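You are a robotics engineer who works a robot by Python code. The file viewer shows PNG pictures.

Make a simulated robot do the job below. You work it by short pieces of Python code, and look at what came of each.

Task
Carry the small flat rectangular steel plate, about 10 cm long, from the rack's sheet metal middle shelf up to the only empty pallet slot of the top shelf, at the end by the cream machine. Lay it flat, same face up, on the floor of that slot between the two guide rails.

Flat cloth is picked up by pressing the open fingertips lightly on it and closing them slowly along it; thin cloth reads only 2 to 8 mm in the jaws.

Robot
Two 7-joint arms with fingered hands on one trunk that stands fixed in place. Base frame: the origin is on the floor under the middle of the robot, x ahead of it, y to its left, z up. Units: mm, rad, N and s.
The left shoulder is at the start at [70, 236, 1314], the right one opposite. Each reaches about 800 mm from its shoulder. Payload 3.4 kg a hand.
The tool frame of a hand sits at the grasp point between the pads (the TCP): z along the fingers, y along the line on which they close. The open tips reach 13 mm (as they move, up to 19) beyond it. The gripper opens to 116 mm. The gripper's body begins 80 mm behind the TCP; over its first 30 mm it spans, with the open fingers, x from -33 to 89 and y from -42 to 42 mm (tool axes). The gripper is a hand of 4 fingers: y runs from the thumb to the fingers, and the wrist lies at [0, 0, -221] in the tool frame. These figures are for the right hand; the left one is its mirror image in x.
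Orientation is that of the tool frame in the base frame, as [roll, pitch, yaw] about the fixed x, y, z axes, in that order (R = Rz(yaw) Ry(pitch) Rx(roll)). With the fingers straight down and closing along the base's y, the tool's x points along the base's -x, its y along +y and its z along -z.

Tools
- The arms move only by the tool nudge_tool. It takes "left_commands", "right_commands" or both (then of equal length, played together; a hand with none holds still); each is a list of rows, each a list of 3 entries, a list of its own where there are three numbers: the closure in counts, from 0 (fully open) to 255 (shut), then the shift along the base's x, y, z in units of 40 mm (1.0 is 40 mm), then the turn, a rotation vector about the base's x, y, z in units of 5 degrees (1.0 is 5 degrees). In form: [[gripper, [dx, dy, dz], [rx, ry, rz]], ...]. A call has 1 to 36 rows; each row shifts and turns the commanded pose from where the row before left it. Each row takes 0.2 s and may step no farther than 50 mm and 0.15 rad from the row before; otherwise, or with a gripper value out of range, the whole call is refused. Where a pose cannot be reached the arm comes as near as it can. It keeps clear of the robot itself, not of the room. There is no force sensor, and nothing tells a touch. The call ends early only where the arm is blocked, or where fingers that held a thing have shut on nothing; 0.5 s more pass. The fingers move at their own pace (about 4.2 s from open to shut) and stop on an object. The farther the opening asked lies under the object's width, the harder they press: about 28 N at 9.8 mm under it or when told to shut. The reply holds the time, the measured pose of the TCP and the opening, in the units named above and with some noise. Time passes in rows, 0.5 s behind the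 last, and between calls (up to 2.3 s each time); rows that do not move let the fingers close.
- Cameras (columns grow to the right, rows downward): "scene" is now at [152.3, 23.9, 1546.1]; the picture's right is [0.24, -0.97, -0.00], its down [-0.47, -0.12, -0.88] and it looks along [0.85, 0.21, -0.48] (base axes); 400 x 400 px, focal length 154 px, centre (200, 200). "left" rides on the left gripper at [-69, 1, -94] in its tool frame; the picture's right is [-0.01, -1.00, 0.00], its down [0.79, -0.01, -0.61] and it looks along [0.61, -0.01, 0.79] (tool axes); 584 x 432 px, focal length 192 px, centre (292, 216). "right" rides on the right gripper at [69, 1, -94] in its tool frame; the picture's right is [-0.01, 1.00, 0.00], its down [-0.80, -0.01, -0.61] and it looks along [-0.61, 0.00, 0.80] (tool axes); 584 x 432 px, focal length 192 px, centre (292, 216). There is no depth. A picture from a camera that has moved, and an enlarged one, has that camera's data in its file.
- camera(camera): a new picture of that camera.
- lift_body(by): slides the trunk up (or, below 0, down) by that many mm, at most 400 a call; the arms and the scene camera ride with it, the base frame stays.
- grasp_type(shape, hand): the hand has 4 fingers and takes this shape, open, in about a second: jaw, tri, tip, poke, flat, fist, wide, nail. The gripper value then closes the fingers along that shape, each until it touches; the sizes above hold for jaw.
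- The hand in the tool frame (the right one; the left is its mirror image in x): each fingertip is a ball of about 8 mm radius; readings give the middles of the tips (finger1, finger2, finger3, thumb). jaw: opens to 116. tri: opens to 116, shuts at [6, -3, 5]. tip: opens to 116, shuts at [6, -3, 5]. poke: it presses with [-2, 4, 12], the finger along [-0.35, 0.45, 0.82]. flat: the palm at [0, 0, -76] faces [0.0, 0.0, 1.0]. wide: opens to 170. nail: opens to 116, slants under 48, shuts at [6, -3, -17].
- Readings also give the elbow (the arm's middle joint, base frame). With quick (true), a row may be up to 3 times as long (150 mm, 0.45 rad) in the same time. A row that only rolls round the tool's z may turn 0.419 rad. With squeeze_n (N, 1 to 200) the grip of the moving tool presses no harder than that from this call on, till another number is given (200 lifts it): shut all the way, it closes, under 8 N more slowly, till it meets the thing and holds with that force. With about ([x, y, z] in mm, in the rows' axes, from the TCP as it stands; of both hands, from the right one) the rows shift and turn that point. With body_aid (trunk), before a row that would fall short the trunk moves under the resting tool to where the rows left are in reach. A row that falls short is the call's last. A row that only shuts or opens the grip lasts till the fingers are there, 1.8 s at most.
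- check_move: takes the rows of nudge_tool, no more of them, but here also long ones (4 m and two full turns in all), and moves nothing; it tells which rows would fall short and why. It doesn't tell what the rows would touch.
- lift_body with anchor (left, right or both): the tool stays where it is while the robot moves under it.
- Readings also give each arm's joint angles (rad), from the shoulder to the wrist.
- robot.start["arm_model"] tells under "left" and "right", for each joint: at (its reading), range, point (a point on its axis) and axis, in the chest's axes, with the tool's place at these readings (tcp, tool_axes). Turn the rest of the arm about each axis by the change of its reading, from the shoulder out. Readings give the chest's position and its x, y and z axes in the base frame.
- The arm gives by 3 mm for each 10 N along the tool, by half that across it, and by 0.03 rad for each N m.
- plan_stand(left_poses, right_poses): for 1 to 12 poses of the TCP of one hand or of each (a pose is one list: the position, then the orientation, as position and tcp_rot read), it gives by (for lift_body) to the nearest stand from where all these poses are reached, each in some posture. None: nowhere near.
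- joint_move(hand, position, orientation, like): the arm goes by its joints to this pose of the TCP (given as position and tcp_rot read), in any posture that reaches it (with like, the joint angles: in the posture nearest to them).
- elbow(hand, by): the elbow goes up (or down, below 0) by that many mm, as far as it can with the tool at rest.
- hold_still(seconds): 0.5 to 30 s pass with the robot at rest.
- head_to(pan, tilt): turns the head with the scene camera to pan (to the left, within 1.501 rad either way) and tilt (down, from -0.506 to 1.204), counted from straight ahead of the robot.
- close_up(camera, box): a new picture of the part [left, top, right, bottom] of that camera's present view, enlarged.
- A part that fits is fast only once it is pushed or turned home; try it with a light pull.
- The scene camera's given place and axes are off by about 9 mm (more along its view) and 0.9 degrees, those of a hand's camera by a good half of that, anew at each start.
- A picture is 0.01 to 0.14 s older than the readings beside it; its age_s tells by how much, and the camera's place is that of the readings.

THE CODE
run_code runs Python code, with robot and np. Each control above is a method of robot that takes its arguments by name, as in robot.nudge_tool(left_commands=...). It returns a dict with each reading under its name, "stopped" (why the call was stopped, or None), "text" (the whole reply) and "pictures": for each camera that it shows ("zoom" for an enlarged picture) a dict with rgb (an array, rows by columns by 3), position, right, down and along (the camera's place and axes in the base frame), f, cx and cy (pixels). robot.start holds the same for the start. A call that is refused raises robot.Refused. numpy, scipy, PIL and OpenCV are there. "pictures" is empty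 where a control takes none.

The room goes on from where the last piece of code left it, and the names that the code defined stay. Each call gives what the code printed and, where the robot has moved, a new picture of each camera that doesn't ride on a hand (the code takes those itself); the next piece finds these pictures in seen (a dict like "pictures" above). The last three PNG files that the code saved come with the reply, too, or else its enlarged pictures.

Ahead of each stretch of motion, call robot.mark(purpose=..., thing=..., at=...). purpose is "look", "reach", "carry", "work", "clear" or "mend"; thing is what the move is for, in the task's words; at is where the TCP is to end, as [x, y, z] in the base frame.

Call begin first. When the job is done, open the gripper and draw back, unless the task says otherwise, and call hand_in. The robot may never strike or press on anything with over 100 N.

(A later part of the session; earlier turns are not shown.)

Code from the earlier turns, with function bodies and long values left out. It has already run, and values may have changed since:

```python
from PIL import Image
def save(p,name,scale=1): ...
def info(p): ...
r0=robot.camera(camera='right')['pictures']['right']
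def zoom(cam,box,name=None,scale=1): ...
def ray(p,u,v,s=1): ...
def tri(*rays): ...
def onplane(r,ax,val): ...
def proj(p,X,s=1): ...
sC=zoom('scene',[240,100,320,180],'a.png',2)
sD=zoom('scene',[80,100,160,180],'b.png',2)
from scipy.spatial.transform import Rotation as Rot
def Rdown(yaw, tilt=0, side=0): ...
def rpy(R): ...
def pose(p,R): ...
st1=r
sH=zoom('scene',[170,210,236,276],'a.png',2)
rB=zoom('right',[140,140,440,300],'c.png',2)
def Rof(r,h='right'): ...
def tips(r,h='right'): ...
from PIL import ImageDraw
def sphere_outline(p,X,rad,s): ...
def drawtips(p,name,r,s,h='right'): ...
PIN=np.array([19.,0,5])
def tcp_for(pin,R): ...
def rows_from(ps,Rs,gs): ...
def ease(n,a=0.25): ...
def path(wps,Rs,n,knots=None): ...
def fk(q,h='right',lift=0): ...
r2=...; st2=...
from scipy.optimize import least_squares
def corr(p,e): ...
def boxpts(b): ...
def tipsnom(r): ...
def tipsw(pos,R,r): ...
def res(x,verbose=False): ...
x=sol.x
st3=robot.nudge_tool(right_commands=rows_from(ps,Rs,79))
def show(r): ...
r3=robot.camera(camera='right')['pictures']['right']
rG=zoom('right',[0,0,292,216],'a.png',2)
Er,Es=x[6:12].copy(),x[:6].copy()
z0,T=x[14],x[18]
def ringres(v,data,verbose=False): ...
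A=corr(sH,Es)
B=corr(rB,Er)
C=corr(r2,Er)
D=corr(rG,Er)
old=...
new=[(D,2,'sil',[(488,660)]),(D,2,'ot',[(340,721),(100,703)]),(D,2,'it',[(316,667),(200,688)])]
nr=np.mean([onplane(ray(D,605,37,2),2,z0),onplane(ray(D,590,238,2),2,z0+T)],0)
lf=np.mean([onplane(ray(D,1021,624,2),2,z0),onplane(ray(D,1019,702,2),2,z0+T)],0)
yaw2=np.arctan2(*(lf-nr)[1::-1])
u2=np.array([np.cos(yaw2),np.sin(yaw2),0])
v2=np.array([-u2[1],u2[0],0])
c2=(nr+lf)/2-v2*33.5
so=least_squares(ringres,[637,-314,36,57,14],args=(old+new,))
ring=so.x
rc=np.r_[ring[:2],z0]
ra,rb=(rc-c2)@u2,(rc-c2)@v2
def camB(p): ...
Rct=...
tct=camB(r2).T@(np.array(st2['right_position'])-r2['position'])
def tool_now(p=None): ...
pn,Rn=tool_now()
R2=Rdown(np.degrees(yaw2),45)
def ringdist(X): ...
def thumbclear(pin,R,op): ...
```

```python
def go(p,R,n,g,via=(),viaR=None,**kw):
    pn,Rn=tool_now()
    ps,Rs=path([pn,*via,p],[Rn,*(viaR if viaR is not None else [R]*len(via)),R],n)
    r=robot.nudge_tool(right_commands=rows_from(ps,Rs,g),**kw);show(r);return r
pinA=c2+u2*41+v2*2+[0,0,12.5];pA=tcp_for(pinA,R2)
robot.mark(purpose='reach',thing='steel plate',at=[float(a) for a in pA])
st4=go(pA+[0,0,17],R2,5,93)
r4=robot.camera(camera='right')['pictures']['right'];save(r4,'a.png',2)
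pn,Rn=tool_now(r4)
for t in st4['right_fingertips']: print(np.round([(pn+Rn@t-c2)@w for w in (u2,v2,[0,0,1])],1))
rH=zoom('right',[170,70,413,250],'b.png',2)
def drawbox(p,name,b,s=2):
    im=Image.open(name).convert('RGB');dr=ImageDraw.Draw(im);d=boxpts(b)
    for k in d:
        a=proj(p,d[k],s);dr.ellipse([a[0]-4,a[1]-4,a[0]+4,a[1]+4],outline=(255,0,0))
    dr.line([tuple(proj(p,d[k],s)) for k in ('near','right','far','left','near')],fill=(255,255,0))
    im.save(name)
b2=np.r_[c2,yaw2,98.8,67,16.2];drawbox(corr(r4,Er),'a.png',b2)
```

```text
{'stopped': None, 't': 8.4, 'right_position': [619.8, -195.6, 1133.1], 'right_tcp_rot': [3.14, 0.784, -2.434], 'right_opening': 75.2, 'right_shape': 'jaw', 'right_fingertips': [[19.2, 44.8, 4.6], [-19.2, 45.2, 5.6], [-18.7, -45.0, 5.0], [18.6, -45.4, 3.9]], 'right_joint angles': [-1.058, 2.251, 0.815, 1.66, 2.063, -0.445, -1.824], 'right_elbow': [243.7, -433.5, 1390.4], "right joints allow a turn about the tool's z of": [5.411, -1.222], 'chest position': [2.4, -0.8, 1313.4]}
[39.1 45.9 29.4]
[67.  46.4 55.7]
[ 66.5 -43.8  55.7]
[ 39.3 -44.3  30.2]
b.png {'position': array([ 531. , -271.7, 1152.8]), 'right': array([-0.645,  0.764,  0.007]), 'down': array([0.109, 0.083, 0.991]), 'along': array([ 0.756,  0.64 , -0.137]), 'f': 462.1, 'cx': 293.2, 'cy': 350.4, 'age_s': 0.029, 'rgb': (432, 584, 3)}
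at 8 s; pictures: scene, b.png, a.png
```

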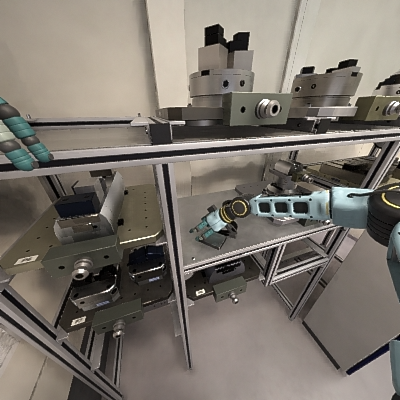

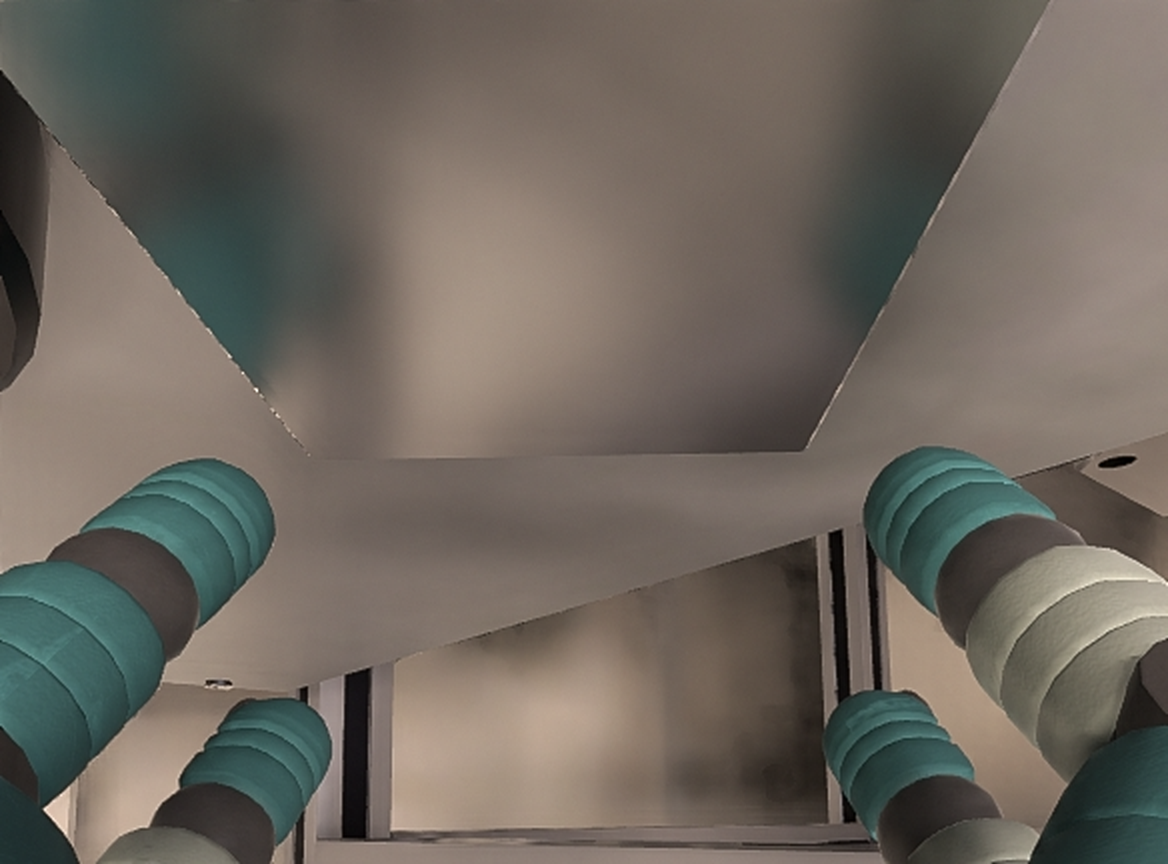

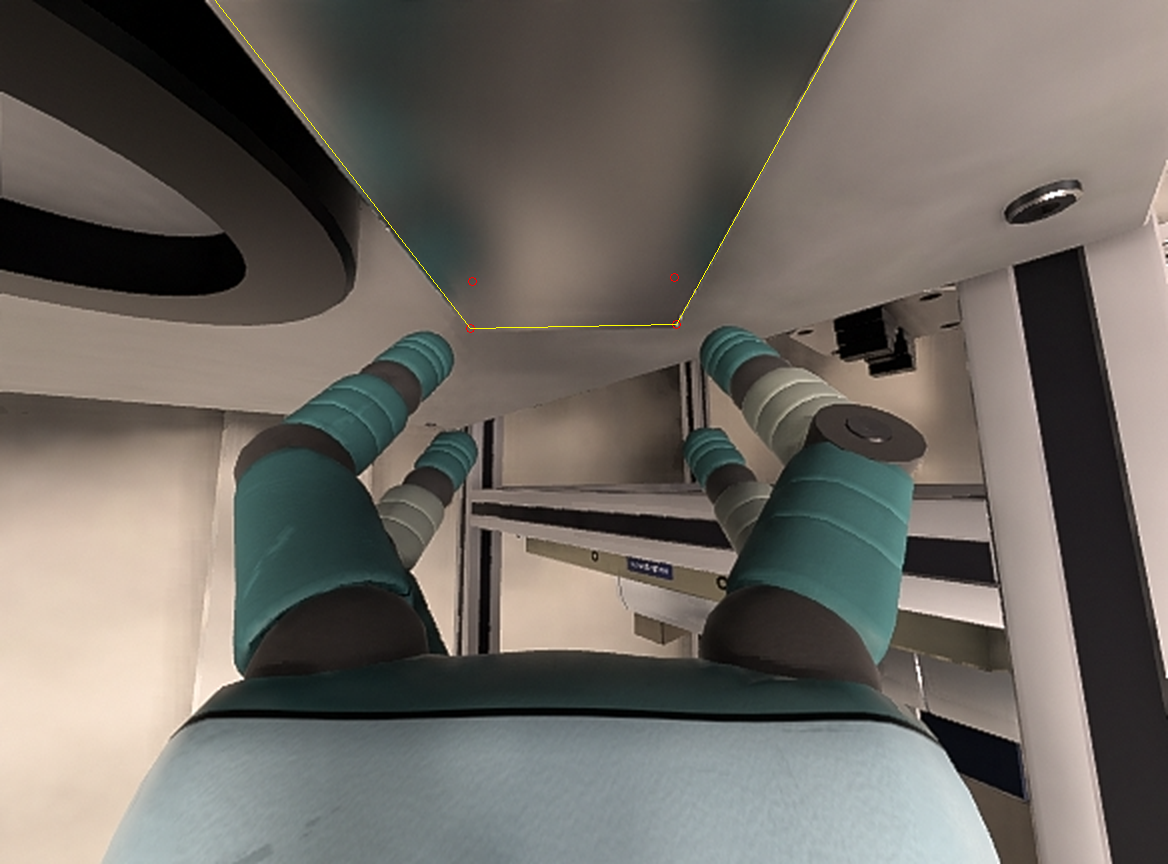

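```python
pinA=c2+u2*40.5+v2*1.3+[0,0,12];pA=tcp_for(pinA,R2)
robot.mark(purpose='reach',thing='steel plate',at=[float(a) for a in pA])
pn,Rn=tool_now();ps,Rs=path([pn,pA],[Rn,R2],3)
Z=[0,0,0]
st5=robot.nudge_tool(right_commands=rows_from(ps,Rs,93)+[[93,Z,Z],[138,Z,Z]]);show(st5)
r5=robot.camera(camera='right')['pictures']['right'];save(r5,'a.png',2)
pn,Rn=tool_now(r5)
for t in st5['right_fingertips']: print(np.round([(pn+Rn@t-c2)@w for w in (u2,v2,[0,0,1])],1))
drawbox(corr(r5,Er),'a.png',b2)
```

```text
{'stopped': None, 't': 10.9, 'right_position': [619.9, -195.3, 1117.0], 'right_tcp_rot': [-3.139, 0.788, -2.431], 'right_opening': 55.0, 'right_shape': 'jaw', 'right_fingertips': [[18.8, 38.7, 5.2], [-19.5, 24.3, 4.1], [-19.2, -24.9, 3.4], [19.0, -41.7, 3.5]], 'right_joint angles': [-1.059, 2.285, 0.752, 1.655, 2.114, -0.372, -1.866], 'right_elbow': [248.6, -431.6, 1389.3], "right joints allow a turn about the tool's z of": [5.411, -1.222], 'chest position': [3.6, -0.1, 1314.0]}
[41.2 40.3 12.4]
[67.5 26.  40.4]
[ 67.  -23.2  40.9]
[ 40.2 -40.1  13.7]
at 11 s; pictures: scene, a.png
```

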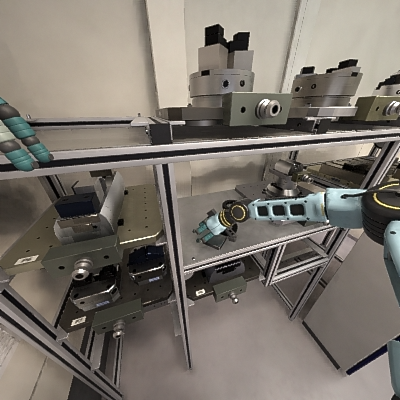

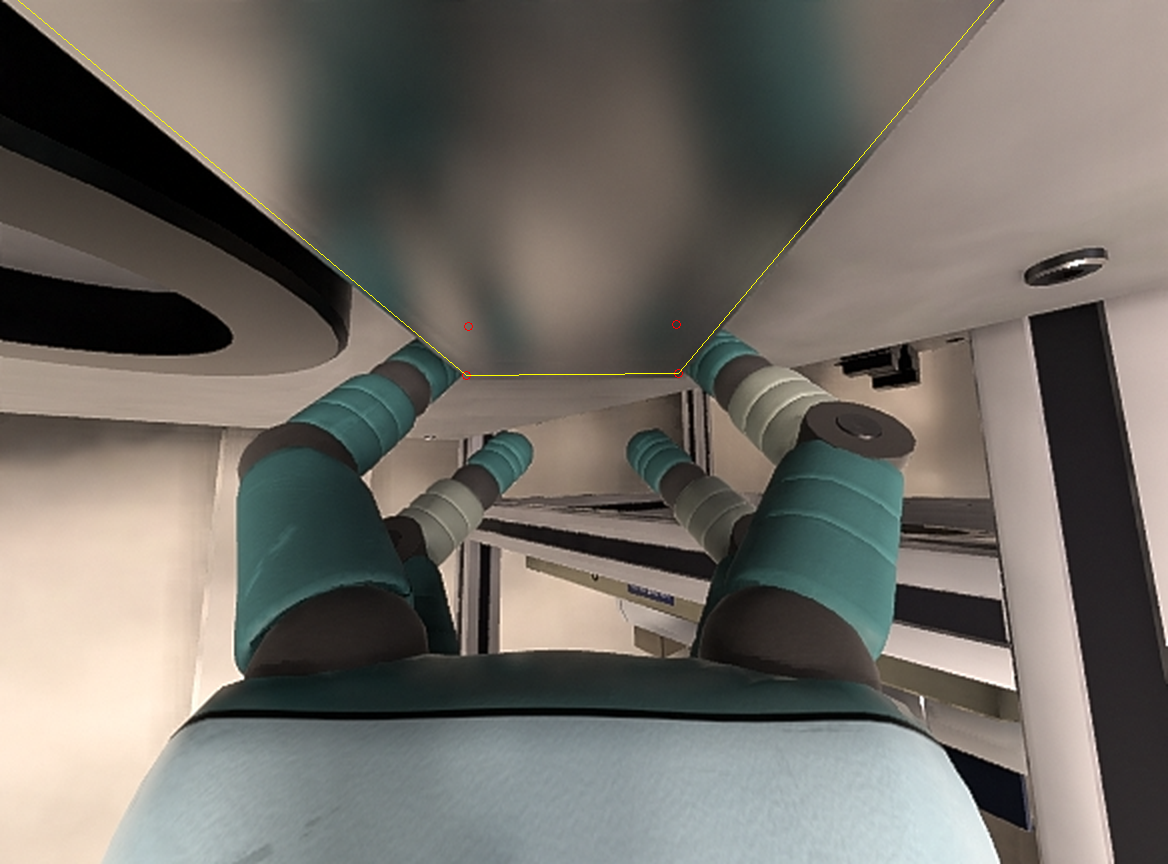

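```python
pn,Rn=tool_now();pB=pn+v2*32
robot.mark(purpose='work',thing='steel plate (slide it clear of the ring)',at=[float(a) for a in pB])
ps,Rs=path([pn,pB],[Rn,Rn],5)
st6=robot.nudge_tool(right_commands=rows_from(ps,Rs,138));show(st6)
r6=robot.camera(camera='right')['pictures']['right'];save(r6,'a.png',2)
pn,Rn=tool_now(r6)
for t in st6['right_fingertips']: print(np.round([(pn+Rn@t-c2)@w for w in (u2,v2,[0,0,1])],1))
b3=b2.copy();b3[:3]+=v2*32
drawbox(corr(r6,Er),'a.png',b3)
rI=zoom('right',[170,70,413,250],'b.png',2)
sL=zoom('scene',[175,200,241,266],'c.png',2)
```

```text
{'stopped': None, 't': 12.6, 'right_position': [599.5, -171.1, 1117.9], 'right_tcp_rot': [-3.139, 0.789, -2.433], 'right_opening': 52.1, 'right_shape': 'jaw', 'right_fingertips': [[18.8, 38.2, 5.0], [-19.1, 14.3, 1.3], [-18.5, -15.2, 1.5], [17.6, -41.2, 5.5]], 'right_joint angles': [-0.942, 2.353, 0.618, 1.773, 2.019, -0.267, -1.665], 'right_elbow': [249.2, -419.6, 1417.3], "right joints allow a turn about the tool's z of": [5.236, -1.396], 'chest position': [4.5, -0.8, 1314.6]}
[41.7 71.3 11.7]
[65.8 47.5 41.2]
[65.6 18.  40.7]
[43.  -8.1 12.3]
b.png {'position': array([ 511.4, -245.9, 1134.7]), 'right': array([-0.643,  0.766,  0.004]), 'down': array([0.104, 0.082, 0.991]), 'along': array([ 0.759,  0.638, -0.132]), 'f': 462.1, 'cx': 293.2, 'cy': 350.4, 'age_s': 0.021, 'rgb': (432, 584, 3)}
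c.png {'position': array([ 151.5,  -34.8, 1546.8]), 'right': array([-0.324, -0.946,  0.   ]), 'down': array([-0.456,  0.156, -0.876]), 'along': array([ 0.829, -0.284, -0.482]), 'f': 933.1, 'cx': 151.5, 'cy': 0.0, 'age_s': 0.033, 'rgb': (400, 400, 3)}
at 13 s; pictures: scene, a.png, b.png, c.png
```

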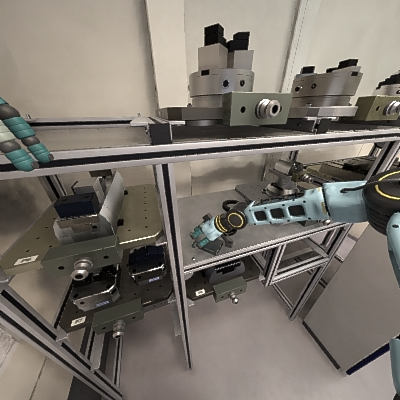

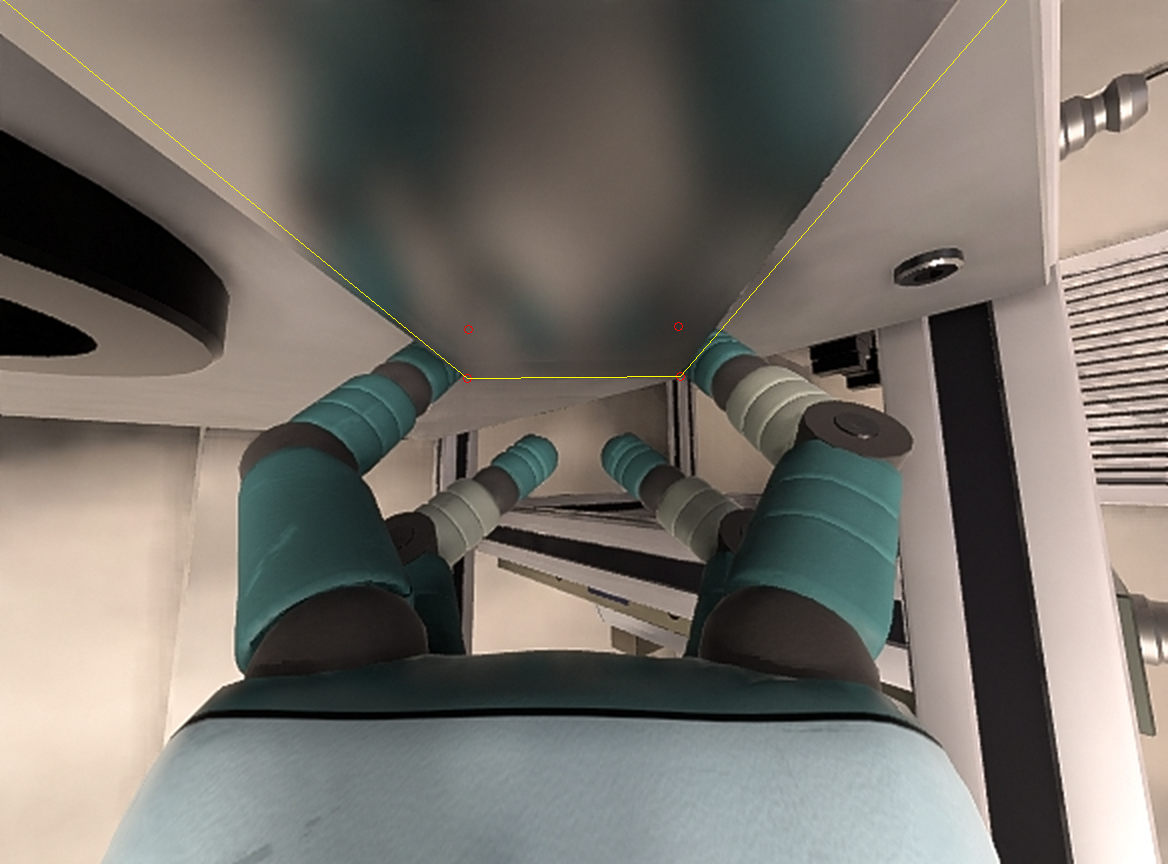

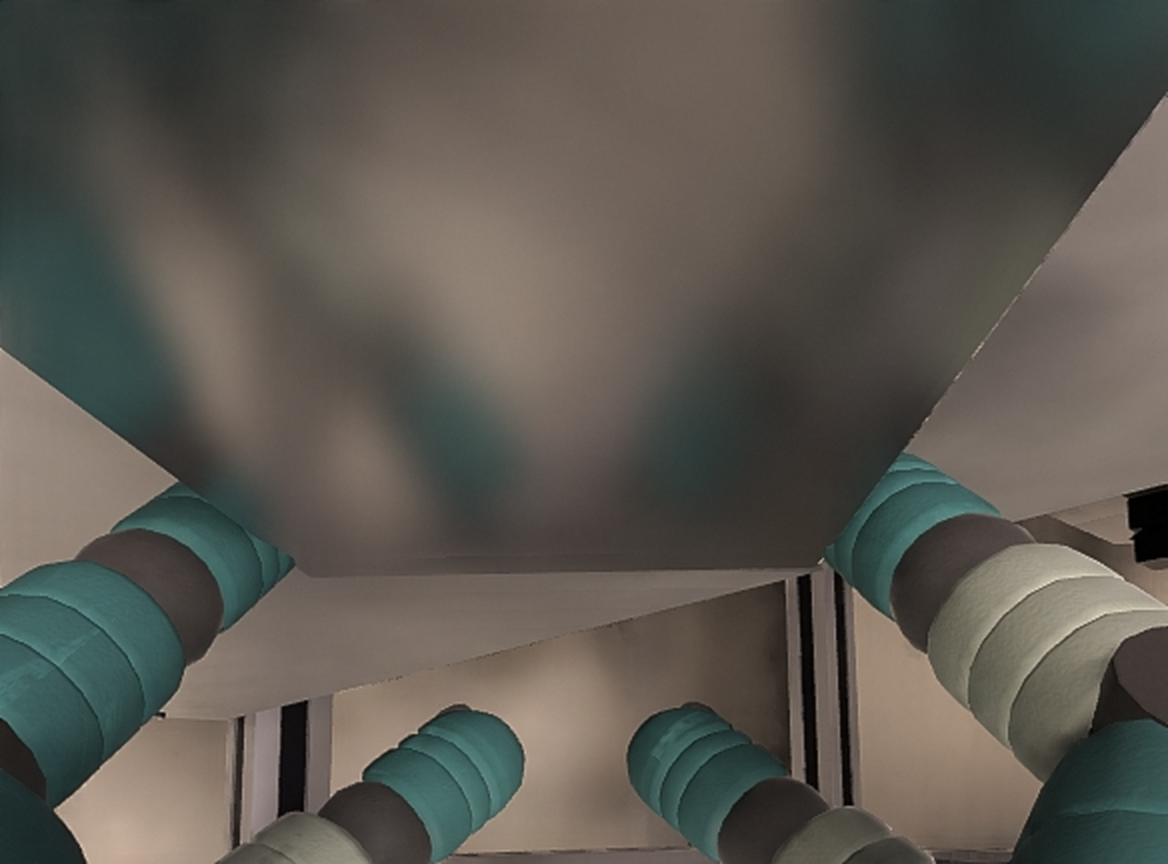

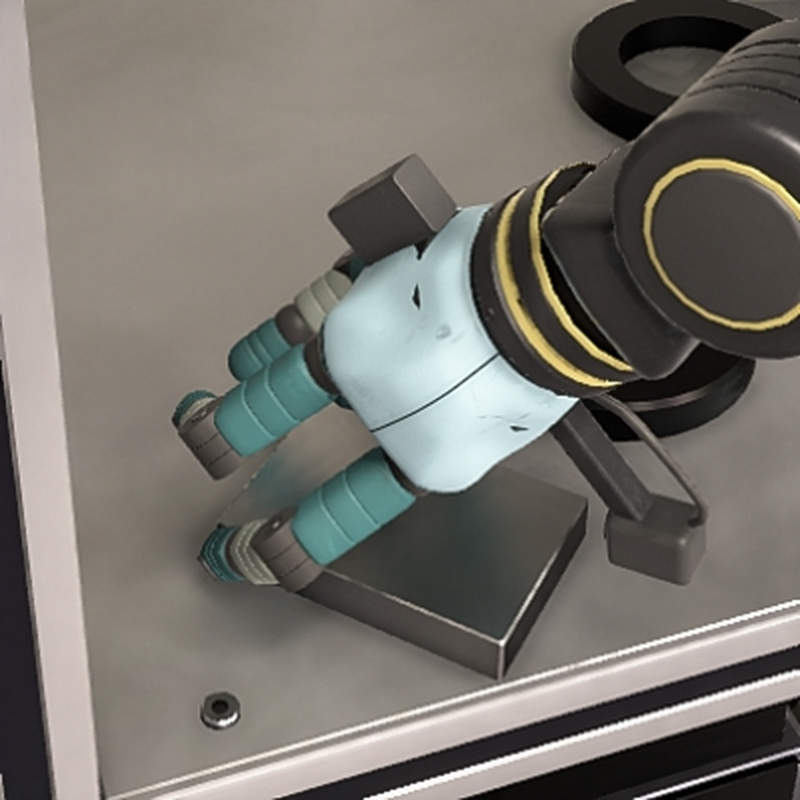

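```python
def fitplate(pts,edges,b0,z=None):
    # pts: (picture,scale,corner,uv); edges: (picture,scale,(cornerA,cornerB),uv)
    def f(v):
        b=np.array(b0,float);b[[0,1,3]]=v;d=boxpts(b);out=[]
        for p,s,k,a in pts:
            o,dd=ray(p,*a,s);out+=list(np.cross(d[k]-o,dd))
        for p,s,(k1,k2),a in edges:
            o,dd=ray(p,*a,s);n=np.cross(dd,d[k2]-d[k1]);out.append((d[k1]-o)@n/np.linalg.norm(n))
        return out
    s=least_squares(f,np.array(b0)[[0,1,3]]);b=np.array(b0,float);b[[0,1,3]]=s.x;print(b[:3],np.degrees(b[3]),np.round(s.fun,1));return b
A=corr(r6,Er);B=corr(rI,Er);C=corr(sL,Es)
hp=[(B,2,'far',(311,577)),(B,2,'left',(820,569))]
he=[(A,2,('right','far'),(0,35)),(B,2,('right','far'),(0,347)),(A,2,('near','left'),(953,0)),(B,2,('near','left'),(1167,93))]
sp=[(C,2,'near',(501,642)),(C,2,'nearb',(499,681)),(C,2,'right',(588,500)),(C,2,'rightb',(584,537))]
fitplate(hp,he,b3);fitplate(sp,[],b3);b4=fitplate(hp+sp,he,b3)
scr=x[19:22];print('screw',scr,onplane(ray(C,220,707,2),2,scr[2]),proj(A,scr,2),'seen (931,272)')
c4=b4[:3];R4=Rdown(np.degrees(b4[3]),45);u4=np.array([np.cos(b4[3]),np.sin(b4[3]),0]);v4=np.array([-u4[1],u4[0],0])
print(thumbclear(c4+[0,0,10],R4,77))
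```

```text
[ 562.53  -204.935 1089.187] 42.35935214795779 [-0.   0.  -0.2  0.3 -0.2  0.2  0.1  0.1 -0.2  0. ]
[ 561.949 -205.989 1089.187] 41.810183368752675 [-0.3 -0.5 -0.  -0.2 -0.1 -0.1  0.1  0.2 -0.   0.4  0.4  0.1]
[ 561.729 -205.637 1089.187] 42.24489420132495 [ 0.2 -0.2  0.3  0.5 -0.4  0.  -0.2 -0.6  0.1 -0.1 -0.2 -0.  -0.   0.4
 -0.2  0.2  0.5 -0.1  0.   0.1 -0.3 -0. ]
screw [ 519.023 -131.889 1091.637] [ 518.661 -132.011 1091.637] [928.41  273.868] seen (931,272)
9.154862894726561
at 13 s; pictures: none, as the robot has not moved
```

```python
pinC=c4+u4*1.0+[0,0,10];pC=tcp_for(pinC,R4)
robot.mark(purpose='reach',thing='steel plate',at=[float(a) for a in pC])
pn,Rn=tool_now();ps,Rs=path([pn,pC],[Rn,R4],5)
st7=robot.nudge_tool(right_commands=[[87,Z,Z]]+rows_from(ps,Rs,87));show(st7)
r7=robot.camera(camera='right')['pictures']['right'];save(r7,'a.png',2)
pn,Rn=tool_now(r7)
for t in st7['right_fingertips']: print(np.round([(pn+Rn@t-c4)@w for w in (u4,v4,[0,0,1])],1))
drawbox(corr(r7,Er),'a.png',b4)
rJ=zoom('right',[190,110,393,260],'b.png',2)
sM=zoom('scene',[175,205,241,271],'c.png',2);drawbox(corr(sM,Es),'c.png',b4)
for k in('far','left'):print(proj(corr(rJ,Er),boxpts(b4)[k],2))
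```

```text
{'stopped': None, 't': 15.3, 'right_position': [570.2, -197.7, 1115.9], 'right_tcp_rot': [3.14, 0.788, -2.409], 'right_opening': 77.1, 'right_shape': 'jaw', 'right_fingertips': [[19.2, 45.7, 4.8], [-19.1, 45.8, 5.3], [-18.7, -46.0, 4.6], [17.3, -46.6, 4.5]], 'right_joint angles': [-0.894, 2.182, 0.595, 1.874, 1.983, -0.321, -1.758], 'right_elbow': [216.8, -451.7, 1401.7], "right joints allow a turn about the tool's z of": [5.411, -1.396], 'chest position': [4.0, -1.0, 1314.2]}
[ 0.6 46.5 10. ]
[27.9 46.5 36.9]
[ 26.7 -45.3  37. ]
[  1.3 -45.8  11.5]
b.png {'position': array([ 483.4, -276.2, 1132.8]), 'right': array([-0.664,  0.748,  0.006]), 'down': array([0.101, 0.082, 0.992]), 'along': array([ 0.741,  0.659, -0.129]), 'f': 553.9, 'cx': 293.4, 'cy': 305.2, 'age_s': 0.026, 'rgb': (432, 584, 3)}
c.png {'position': array([ 150.2,  -34.5, 1547. ]), 'right': array([-0.324, -0.946, -0.   ]), 'down': array([-0.455,  0.156, -0.877]), 'along': array([ 0.829, -0.284, -0.481]), 'f': 933.1, 'cx': 151.5, 'cy': -30.3, 'age_s': 0.039, 'rgb': (400, 400, 3)}
[344.691 540.401]
[804.39  533.981]
at 15 s; pictures: scene, a.png, b.png, c.png
```

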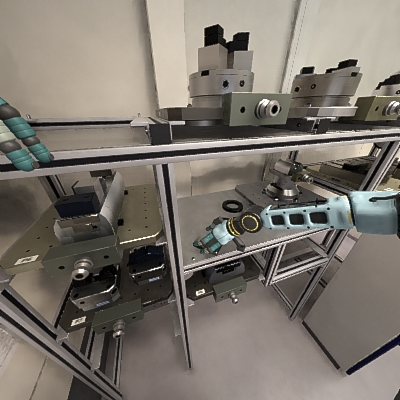

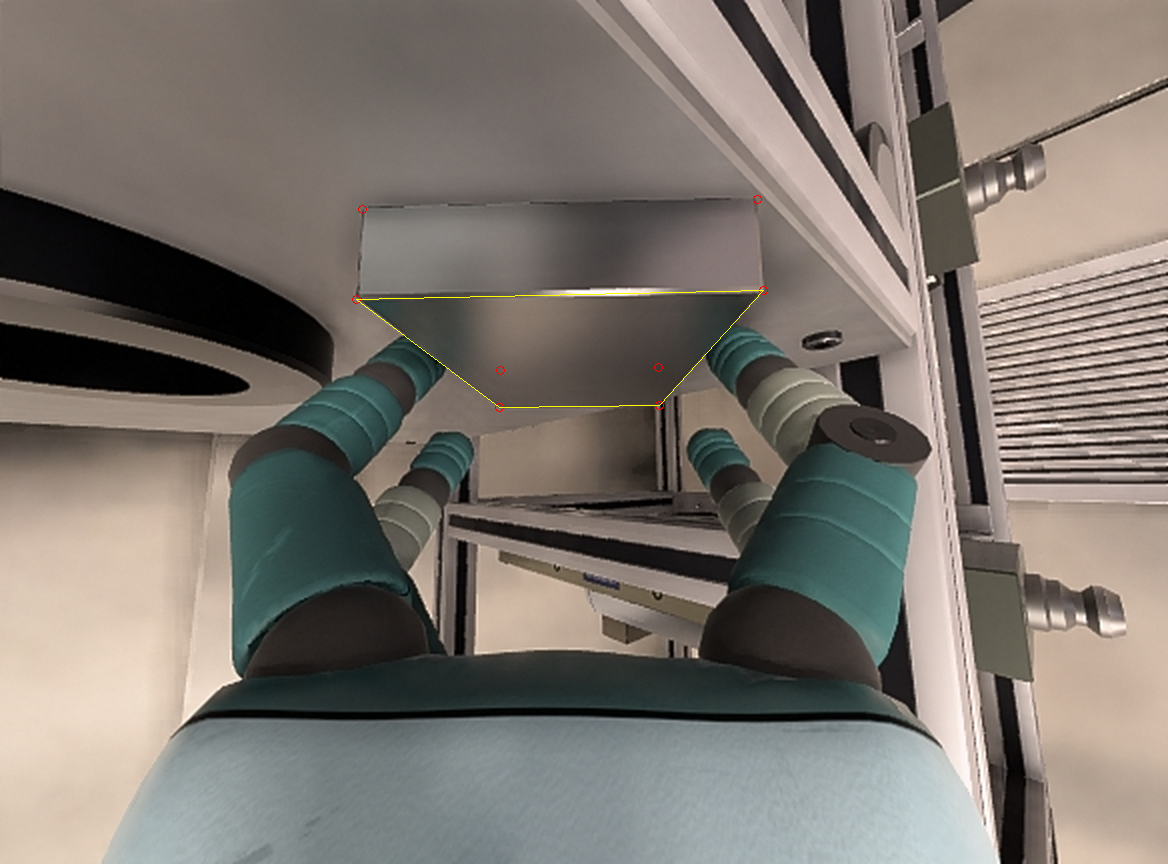

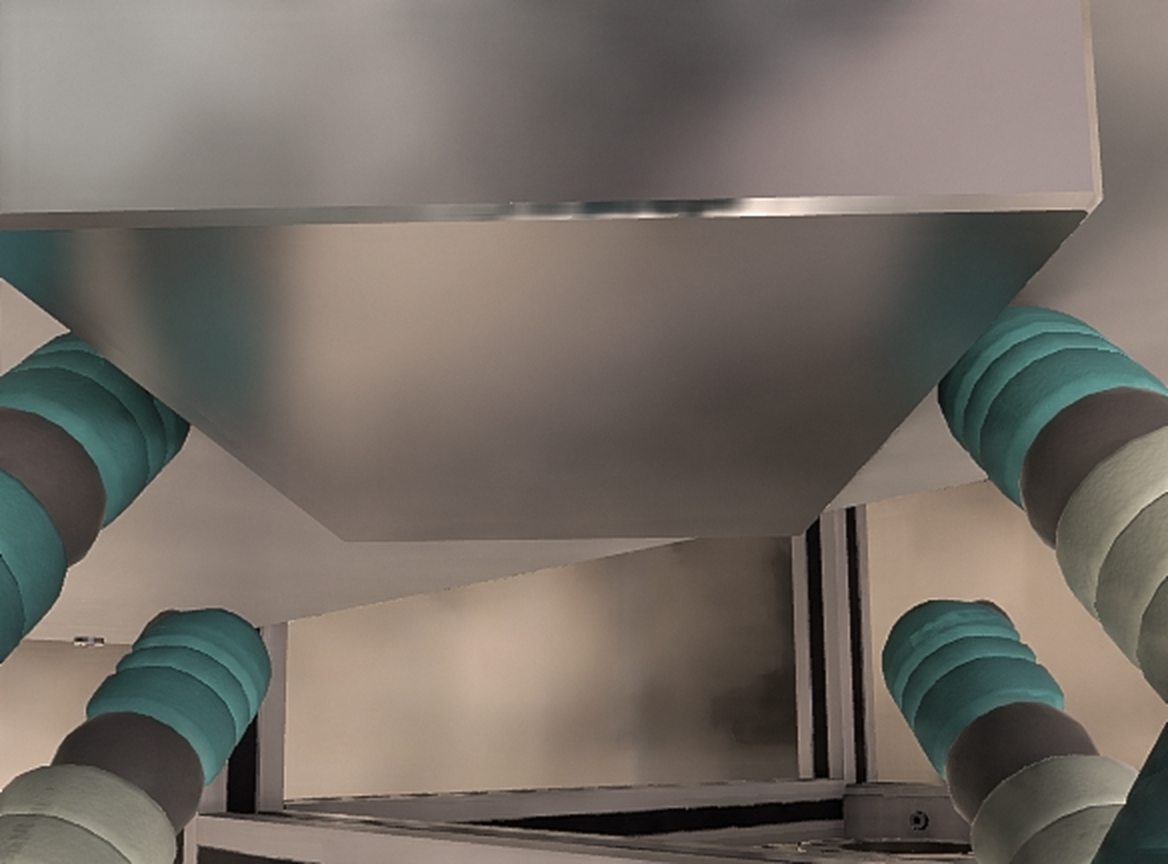

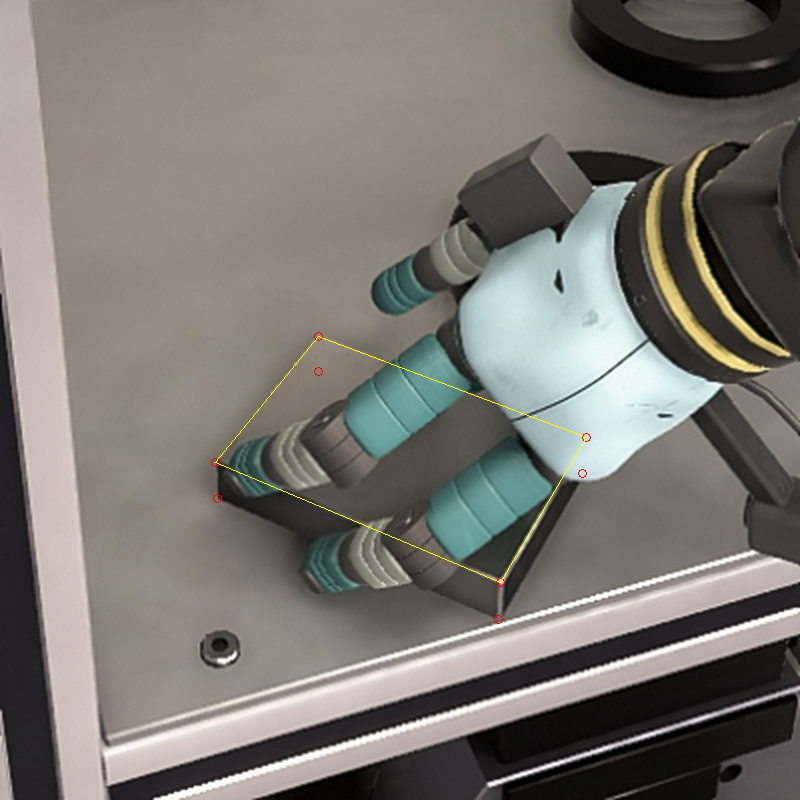

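```python
G=175
st8=robot.nudge_tool(right_commands=[[G,[0,0,-0.025],Z]]+[[G,Z,Z]]*6);show(st8)
r8=robot.camera(camera='right')['pictures']['right'];save(r8,'a.png',2);drawbox(corr(r8,Er),'a.png',b4)
pG,RG=tool_now(r8)
for t in st8['right_fingertips']: print(np.round([(pG+RG@t-c4)@w for w in (u4,v4,[0,0,1])],1))
ft=np.array(st8['right_fingertips'])
if 74<ft[0,1]-ft[3,1]<85:
    robot.mark(purpose='carry',thing='steel plate',at=[605,95,1520])
    ps,Rs=path([pG,pG+[0,0,25]],[RG,RG],4)
    st9=robot.nudge_tool(right_commands=rows_from(ps,Rs,G));show(st9)
    r9=robot.camera(camera='right')['pictures']['right'];save(r9,'b.png',2);drawbox(corr(r8,Er),'b.png',b4)
    sN=zoom('scene',[175,200,241,266],'c.png',2)
```

```text
{'stopped': None, 't': 17.5, 'right_position': [570.6, -200.2, 1114.2], 'right_tcp_rot': [3.139, 0.788, -2.411], 'right_opening': 47.5, 'right_shape': 'jaw', 'right_fingertips': [[19.1, 38.8, 4.4], [-18.9, 5.0, -2.7], [-18.6, -4.9, -3.0], [17.8, -38.1, 3.9]], 'right_joint angles': [-0.902, 2.178, 0.602, 1.871, 1.99, -0.325, -1.768], 'right_elbow': [218.1, -449.4, 1402.5], "right joints allow a turn about the tool's z of": [5.411, -1.396], 'chest position': [3.2, -1.2, 1314.7]}
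[ 0.  39.3  9.5]
[21.6  5.3 41.3]
[21.2 -4.6 41.3]
[  0.2 -37.6  10.4]
{'stopped': None, 't': 19.6, 'right_position': [570.0, -199.6, 1138.6], 'right_tcp_rot': [3.14, 0.789, -2.41], 'right_opening': 47.1, 'right_shape': 'jaw', 'right_fingertips': [[19.1, 38.8, 4.4], [-18.9, 5.0, -2.7], [-18.6, -4.9, -3.0], [17.8, -38.1, 3.9]], 'right_joint angles': [-0.834, 2.155, 0.613, 1.894, 1.99, -0.386, -1.745], 'right_elbow': [209.6, -457.0, 1406.6], "right joints allow a turn about the tool's z of": [5.411, -1.396], 'chest position': [5.6, -3.1, 1314.3]}
c.png {'position': array([ 152.2,  -34.9, 1546.7]), 'right': array([-0.324, -0.946,  0.   ]), 'down': array([-0.457,  0.156, -0.876]), 'along': array([ 0.829, -0.284, -0.482]), 'f': 933.1, 'cx': 151.5, 'cy': 0.0, 'age_s': 0.047, 'rgb': (400, 400, 3)}
at 20 s; pictures: scene, a.png, b.png, c.png
```

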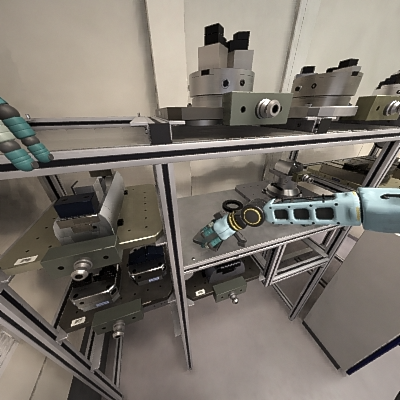

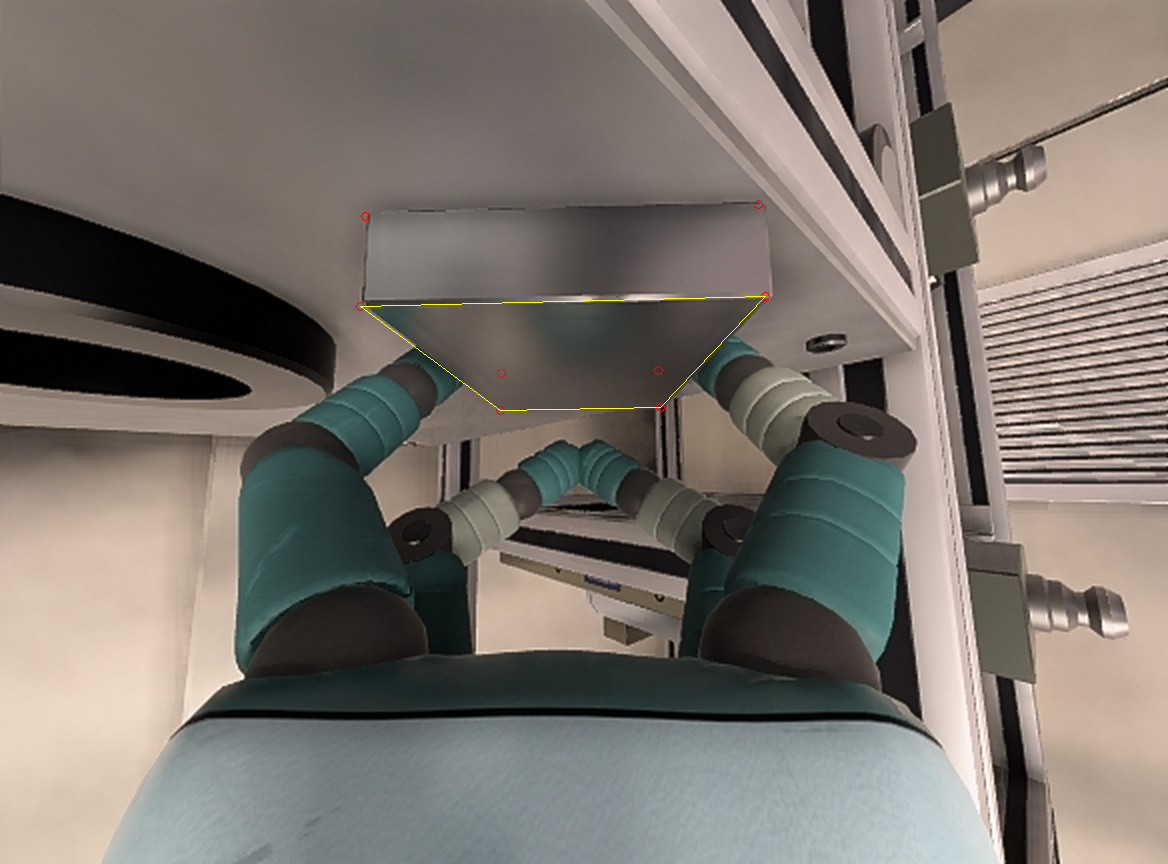

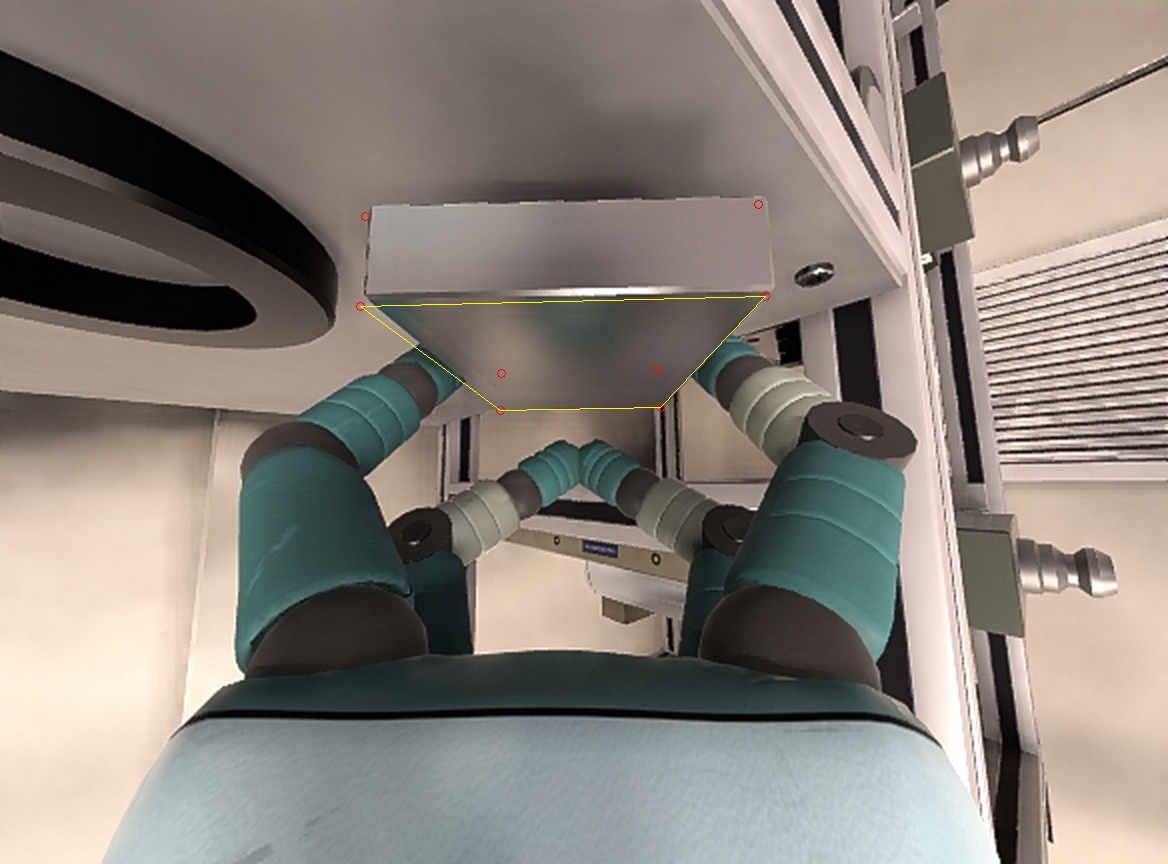

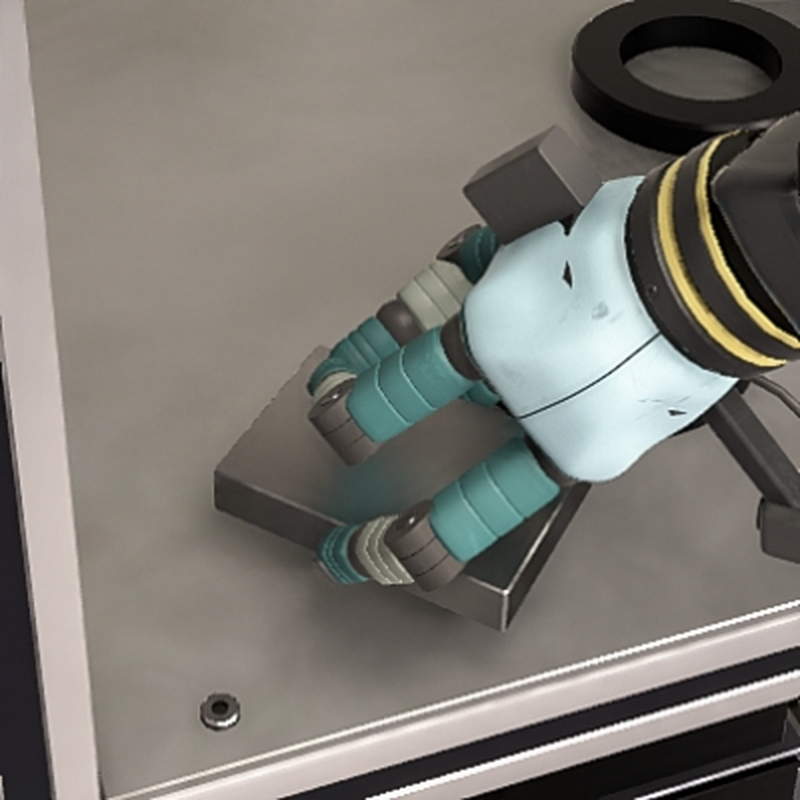

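```python
sO=zoom('scene',[120,85,210,175],'a.png',2.5)
XF=500
for n,(p,u,v) in {'capR_tl':(sC,468,224),'capR_tr':(sC,718,225),'capR_bl':(sC,414,457),'capR_br':(sC,647,464),'lip_tl':(sC,265,208),'floor_edge':(sC,395,438),'floor_edge2':(sC,0,427),'beam_bot':(sC,450,663),'post_l':(sC,365,658),'post_r':(sC,572,672),'capL_tl':(sD,58,214),'capL_tr':(sD,200,214),'capL_bl':(sD,115,389),'capL_br':(sD,247,393)}.items():
    print(n,onplane(ray(corr(p,Es),u,v,2),0,XF).round(1))
```

```text
a.png {'position': array([ 152.2,  -34.9, 1546.7]), 'right': array([-0.324, -0.946,  0.   ]), 'down': array([-0.457,  0.156, -0.876]), 'along': array([ 0.829, -0.284, -0.482]), 'f': 684.2, 'cx': 355.6, 'cy': 511.1, 'age_s': 0.047, 'rgb': (400, 400, 3)}
capR_tl [ 500.   -52.  1525.2]
capR_tr [ 500.   -91.7 1525.2]
capR_bl [ 500.   -52.5 1485. ]
capR_br [ 500.   -92.5 1485.3]
lip_tl [ 500.   -17.2 1527.6]
floor_edge [ 500.   -48.3 1488.4]
floor_edge2 [ 500.    25.7 1487.9]
beam_bot [ 500.   -68.5 1445.5]
post_l [ 500.   -52.5 1445.4]
post_r [ 500.   -90.9 1445.2]
capL_tl [ 500.   398.3 1525. ]
capL_tr [ 500.   356.  1525.2]
capL_bl [ 500.   399.1 1484.7]
capL_br [ 500.   357.9 1484.9]
at 20 s; pictures: a.png
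```

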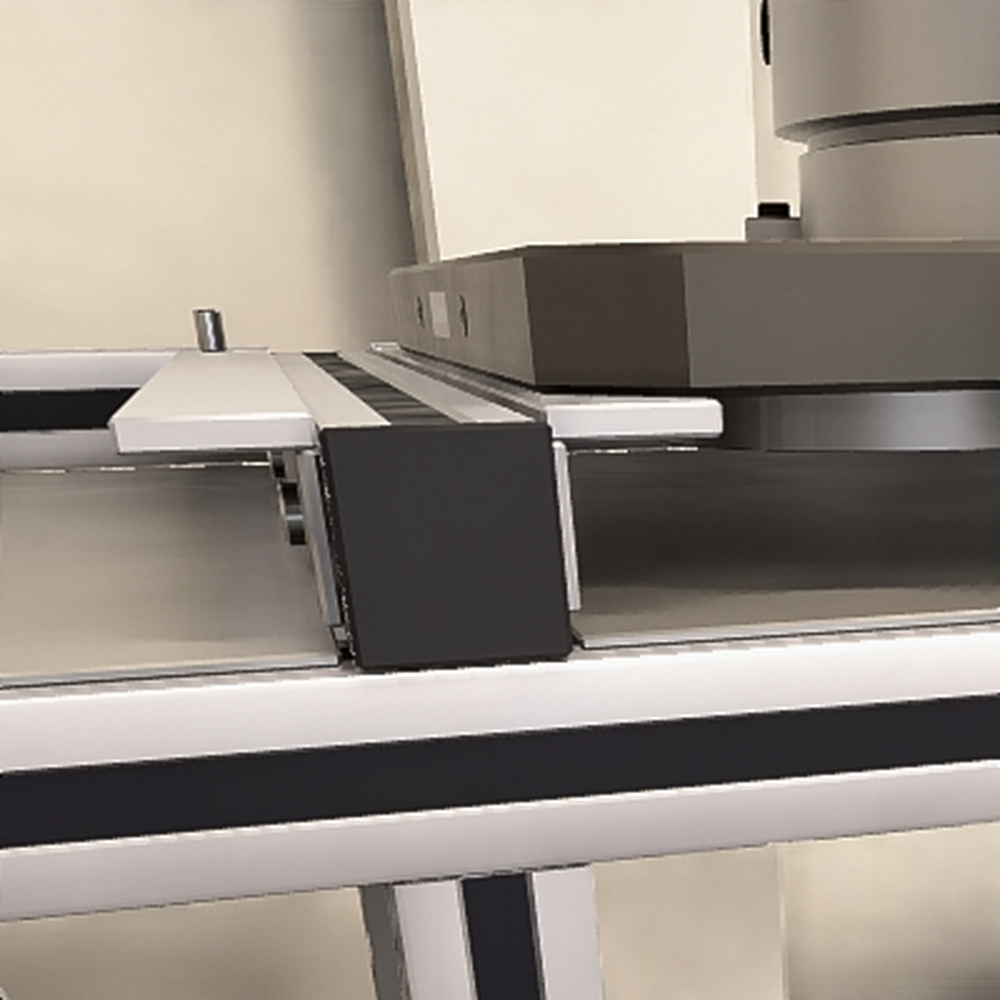

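```python
boxes={'beam':([500,-1500,1445],[980,400,1488]),'post':([500,-93,0],[540,-52,1445]),'rail':([500,-128,1485],[980,-17,1528]),'pallet':([512,-500,1527],[950,-96,1554]),'grip':([490,-380,1510],[540,-205,1590]),'knob':([445,-320,1525],[500,-270,1570]),'chuck':([580,-440,1550],[880,-150,1800]),'shelf':([498,-1000,1040],[980,-93,1089]),'ring':([580,-367,1089],[690,-256,1106]),'L2':([490,-60,1190],[980,360,1270])}
def spheres(p,R,plate=True):
    S=[([0,0,-221],62),([0,0,-165],38),([0,15,-100],36),([0,-15,-100],36),([80,0,-105],22),([-55,0,-110],22)]
    for sx in (19,-19):
        for sy in (1,-1): S+=[([sx,sy*63,-38],14),([sx,sy*46,5],8)]
    out=[(p+R@np.array(c,float),r) for c,r in S]
    if plate:
        pin=p+R@PIN;u=R[:,2].copy();u[2]=0;u/=np.linalg.norm(u);v=R[:,1]
        out+=[(pin+a*u+b*v+[0,0,h],0) for a in(-50,0,50) for b in(-34,0,34) for h in(-11,6)]
    return out
def clear(ps,Rs,lift,plate=True):
    bx=dict(boxes);bx['left']=([335,76,1487+lift],[428,230,1790+lift]);bx['leftcam']=([420,135,1575+lift],[495,172,1640+lift]);bx['leftwrist']=([335,92,1670+lift],[455,215,1775+lift])
    return {n:round(min(np.linalg.norm(np.maximum(0,np.maximum(np.array(lo)-c,c-np.array(hi))))-r for p,R in zip(ps,Rs) for c,r in spheres(p,R,plate))) for n,(lo,hi) in bx.items()}
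pn,Rn=tool_now();Rc=Rdown(40,45);off=-Rc@PIN
W1=[pn,np.array([490,-195,1160])+off,np.array([425,-165,1270])+off,np.array([415,-100,1445])+off]
ps1,Rs1=path(W1,[Rn,Rn,Rc,Rc],18);print(clear(ps1,Rs1,0))
rows1=rows_from(ps1,Rs1,G);print(max(np.linalg.norm(r_[1])*40 for r_ in rows1));print(robot.check_move(right_commands=rows1)['text'])
print(clear([ps1[-1]+[0,0,h] for h in range(0,121,10)],[Rc]*13,60))
pinP=np.array([592,108,1498.]);W3=[ps1[-1]+[0,0,120],np.array([520,5,1562])+off,np.array([578,88,1545])+off,pinP+[0,0,18]+off]
ps3,Rs3=path(W3,[Rc]*4,14);print(clear(ps3,Rs3,120))
print([round(np.linalg.norm(p-221*Rc[:,2]-[70,-236,1434])) for p in ps3])
```

```text
{'beam': 25, 'post': 25, 'rail': 29, 'pallet': 50, 'grip': 51, 'knob': 81, 'chuck': 122, 'shelf': 23, 'ring': 16, 'L2': 66, 'left': 116, 'leftcam': 194, 'leftwrist': 208}
31.581311738588465
every row is in reach
right fingertips at the last pose, as now bent (base frame): [[390.0, -72.0, 1445.0], [428.0, -84.0, 1477.0], [434.0, -92.0, 1477.0], [440.0, -131.0, 1446.0]]
{'beam': 25, 'post': 25, 'rail': 25, 'pallet': 37, 'grip': 52, 'knob': 89, 'chuck': 111, 'shelf': 346, 'ring': 377, 'L2': 168, 'left': 115, 'leftcam': 180, 'leftwrist': 167}
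{'beam': 17, 'post': 106, 'rail': 19, 'pallet': 15, 'grip': 52, 'knob': 92, 'chuck': 72, 'shelf': 440, 'ring': 485, 'L2': 235, 'left': 19, 'leftcam': 59, 'leftwrist': 59}
[385, 388, 394, 405, 422, 438, 456, 473, 491, 510, 527, 540, 543, 544, 544]
at 20 s; pictures: scene
```

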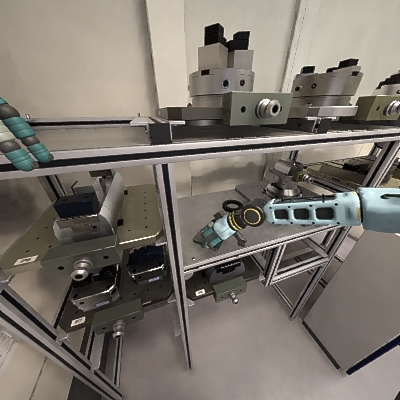

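```python
W1[-1]=np.array([412,-95,1455])+off;W1[2]=np.array([422,-168,1270])+off
ps1,Rs1=path(W1,[Rn,Rn,Rc,Rc],18);rows1=rows_from(ps1,Rs1,G)
W3=[ps1[-1]+[0,0,120],np.array([522,5,1570])+off,np.array([578,88,1548])+off,pinP+[0,0,18]+off]
ps3,Rs3=path(W3,[Rc]*4,14);print(clear(ps1,Rs1,0),clear(ps3,Rs3,120))
c=robot.check_move(right_commands=rows1+rows_from(ps3,Rs3,G)+[[G,[0,0,-0.5],Z]])['text'];print(c)
if 'every row' in c:
    robot.mark(purpose='carry',thing='steel plate',at=[float(a) for a in pinP+off])
    st10=robot.nudge_tool(right_commands=rows1);show(st10)
    r10=robot.camera(camera='right')['pictures']['right'];save(r10,'a.png',2);drawbox(corr(r8,Er),'a.png',b4)
    ft=np.array(st10['right_fingertips'])
    if st10['stopped'] is None and ft[0,1]-ft[3,1]>74 and np.linalg.norm(np.array(st10['right_position'])-ps1[-1])<12:
        st11=robot.lift_body(by=float(min(120,st10['trunk travel left (down, up)'][1])));print(st11['text'])
        r11=robot.camera(camera='right')['pictures']['right'];save(r11,'b.png',2);drawbox(corr(r8,Er),'b.png',b4)
        sP=zoom('scene',[0,40,300,340],'c.png',2.5)
```

```text
{'beam': 28, 'post': 28, 'rail': 30, 'pallet': 50, 'grip': 53, 'knob': 84, 'chuck': 122, 'shelf': 23, 'ring': 16, 'L2': 70, 'left': 111, 'leftcam': 187, 'leftwrist': 198} {'beam': 17, 'post': 112, 'rail': 25, 'pallet': 21, 'grip': 58, 'knob': 100, 'chuck': 72, 'shelf': 440, 'ring': 495, 'L2': 235, 'left': 19, 'leftcam': 59, 'leftwrist': 57}
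right hand would fall short: row 24, 25, 26, 27, 28, 29, 30 (row 24: joint 2 at its end (1 is at the shoulder); short by 23.0 mm and 0.0 rad; another posture of the arm reaches the last pose; with body_aid the robot looks for a place from which the rows are in reach)
right fingertips at the last pose, as now bent (base frame): [[567.0, 136.0, 1376.0], [605.0, 124.0, 1408.0], [612.0, 116.0, 1408.0], [617.0, 77.0, 1377.0]]
at 20 s; pictures: scene
```

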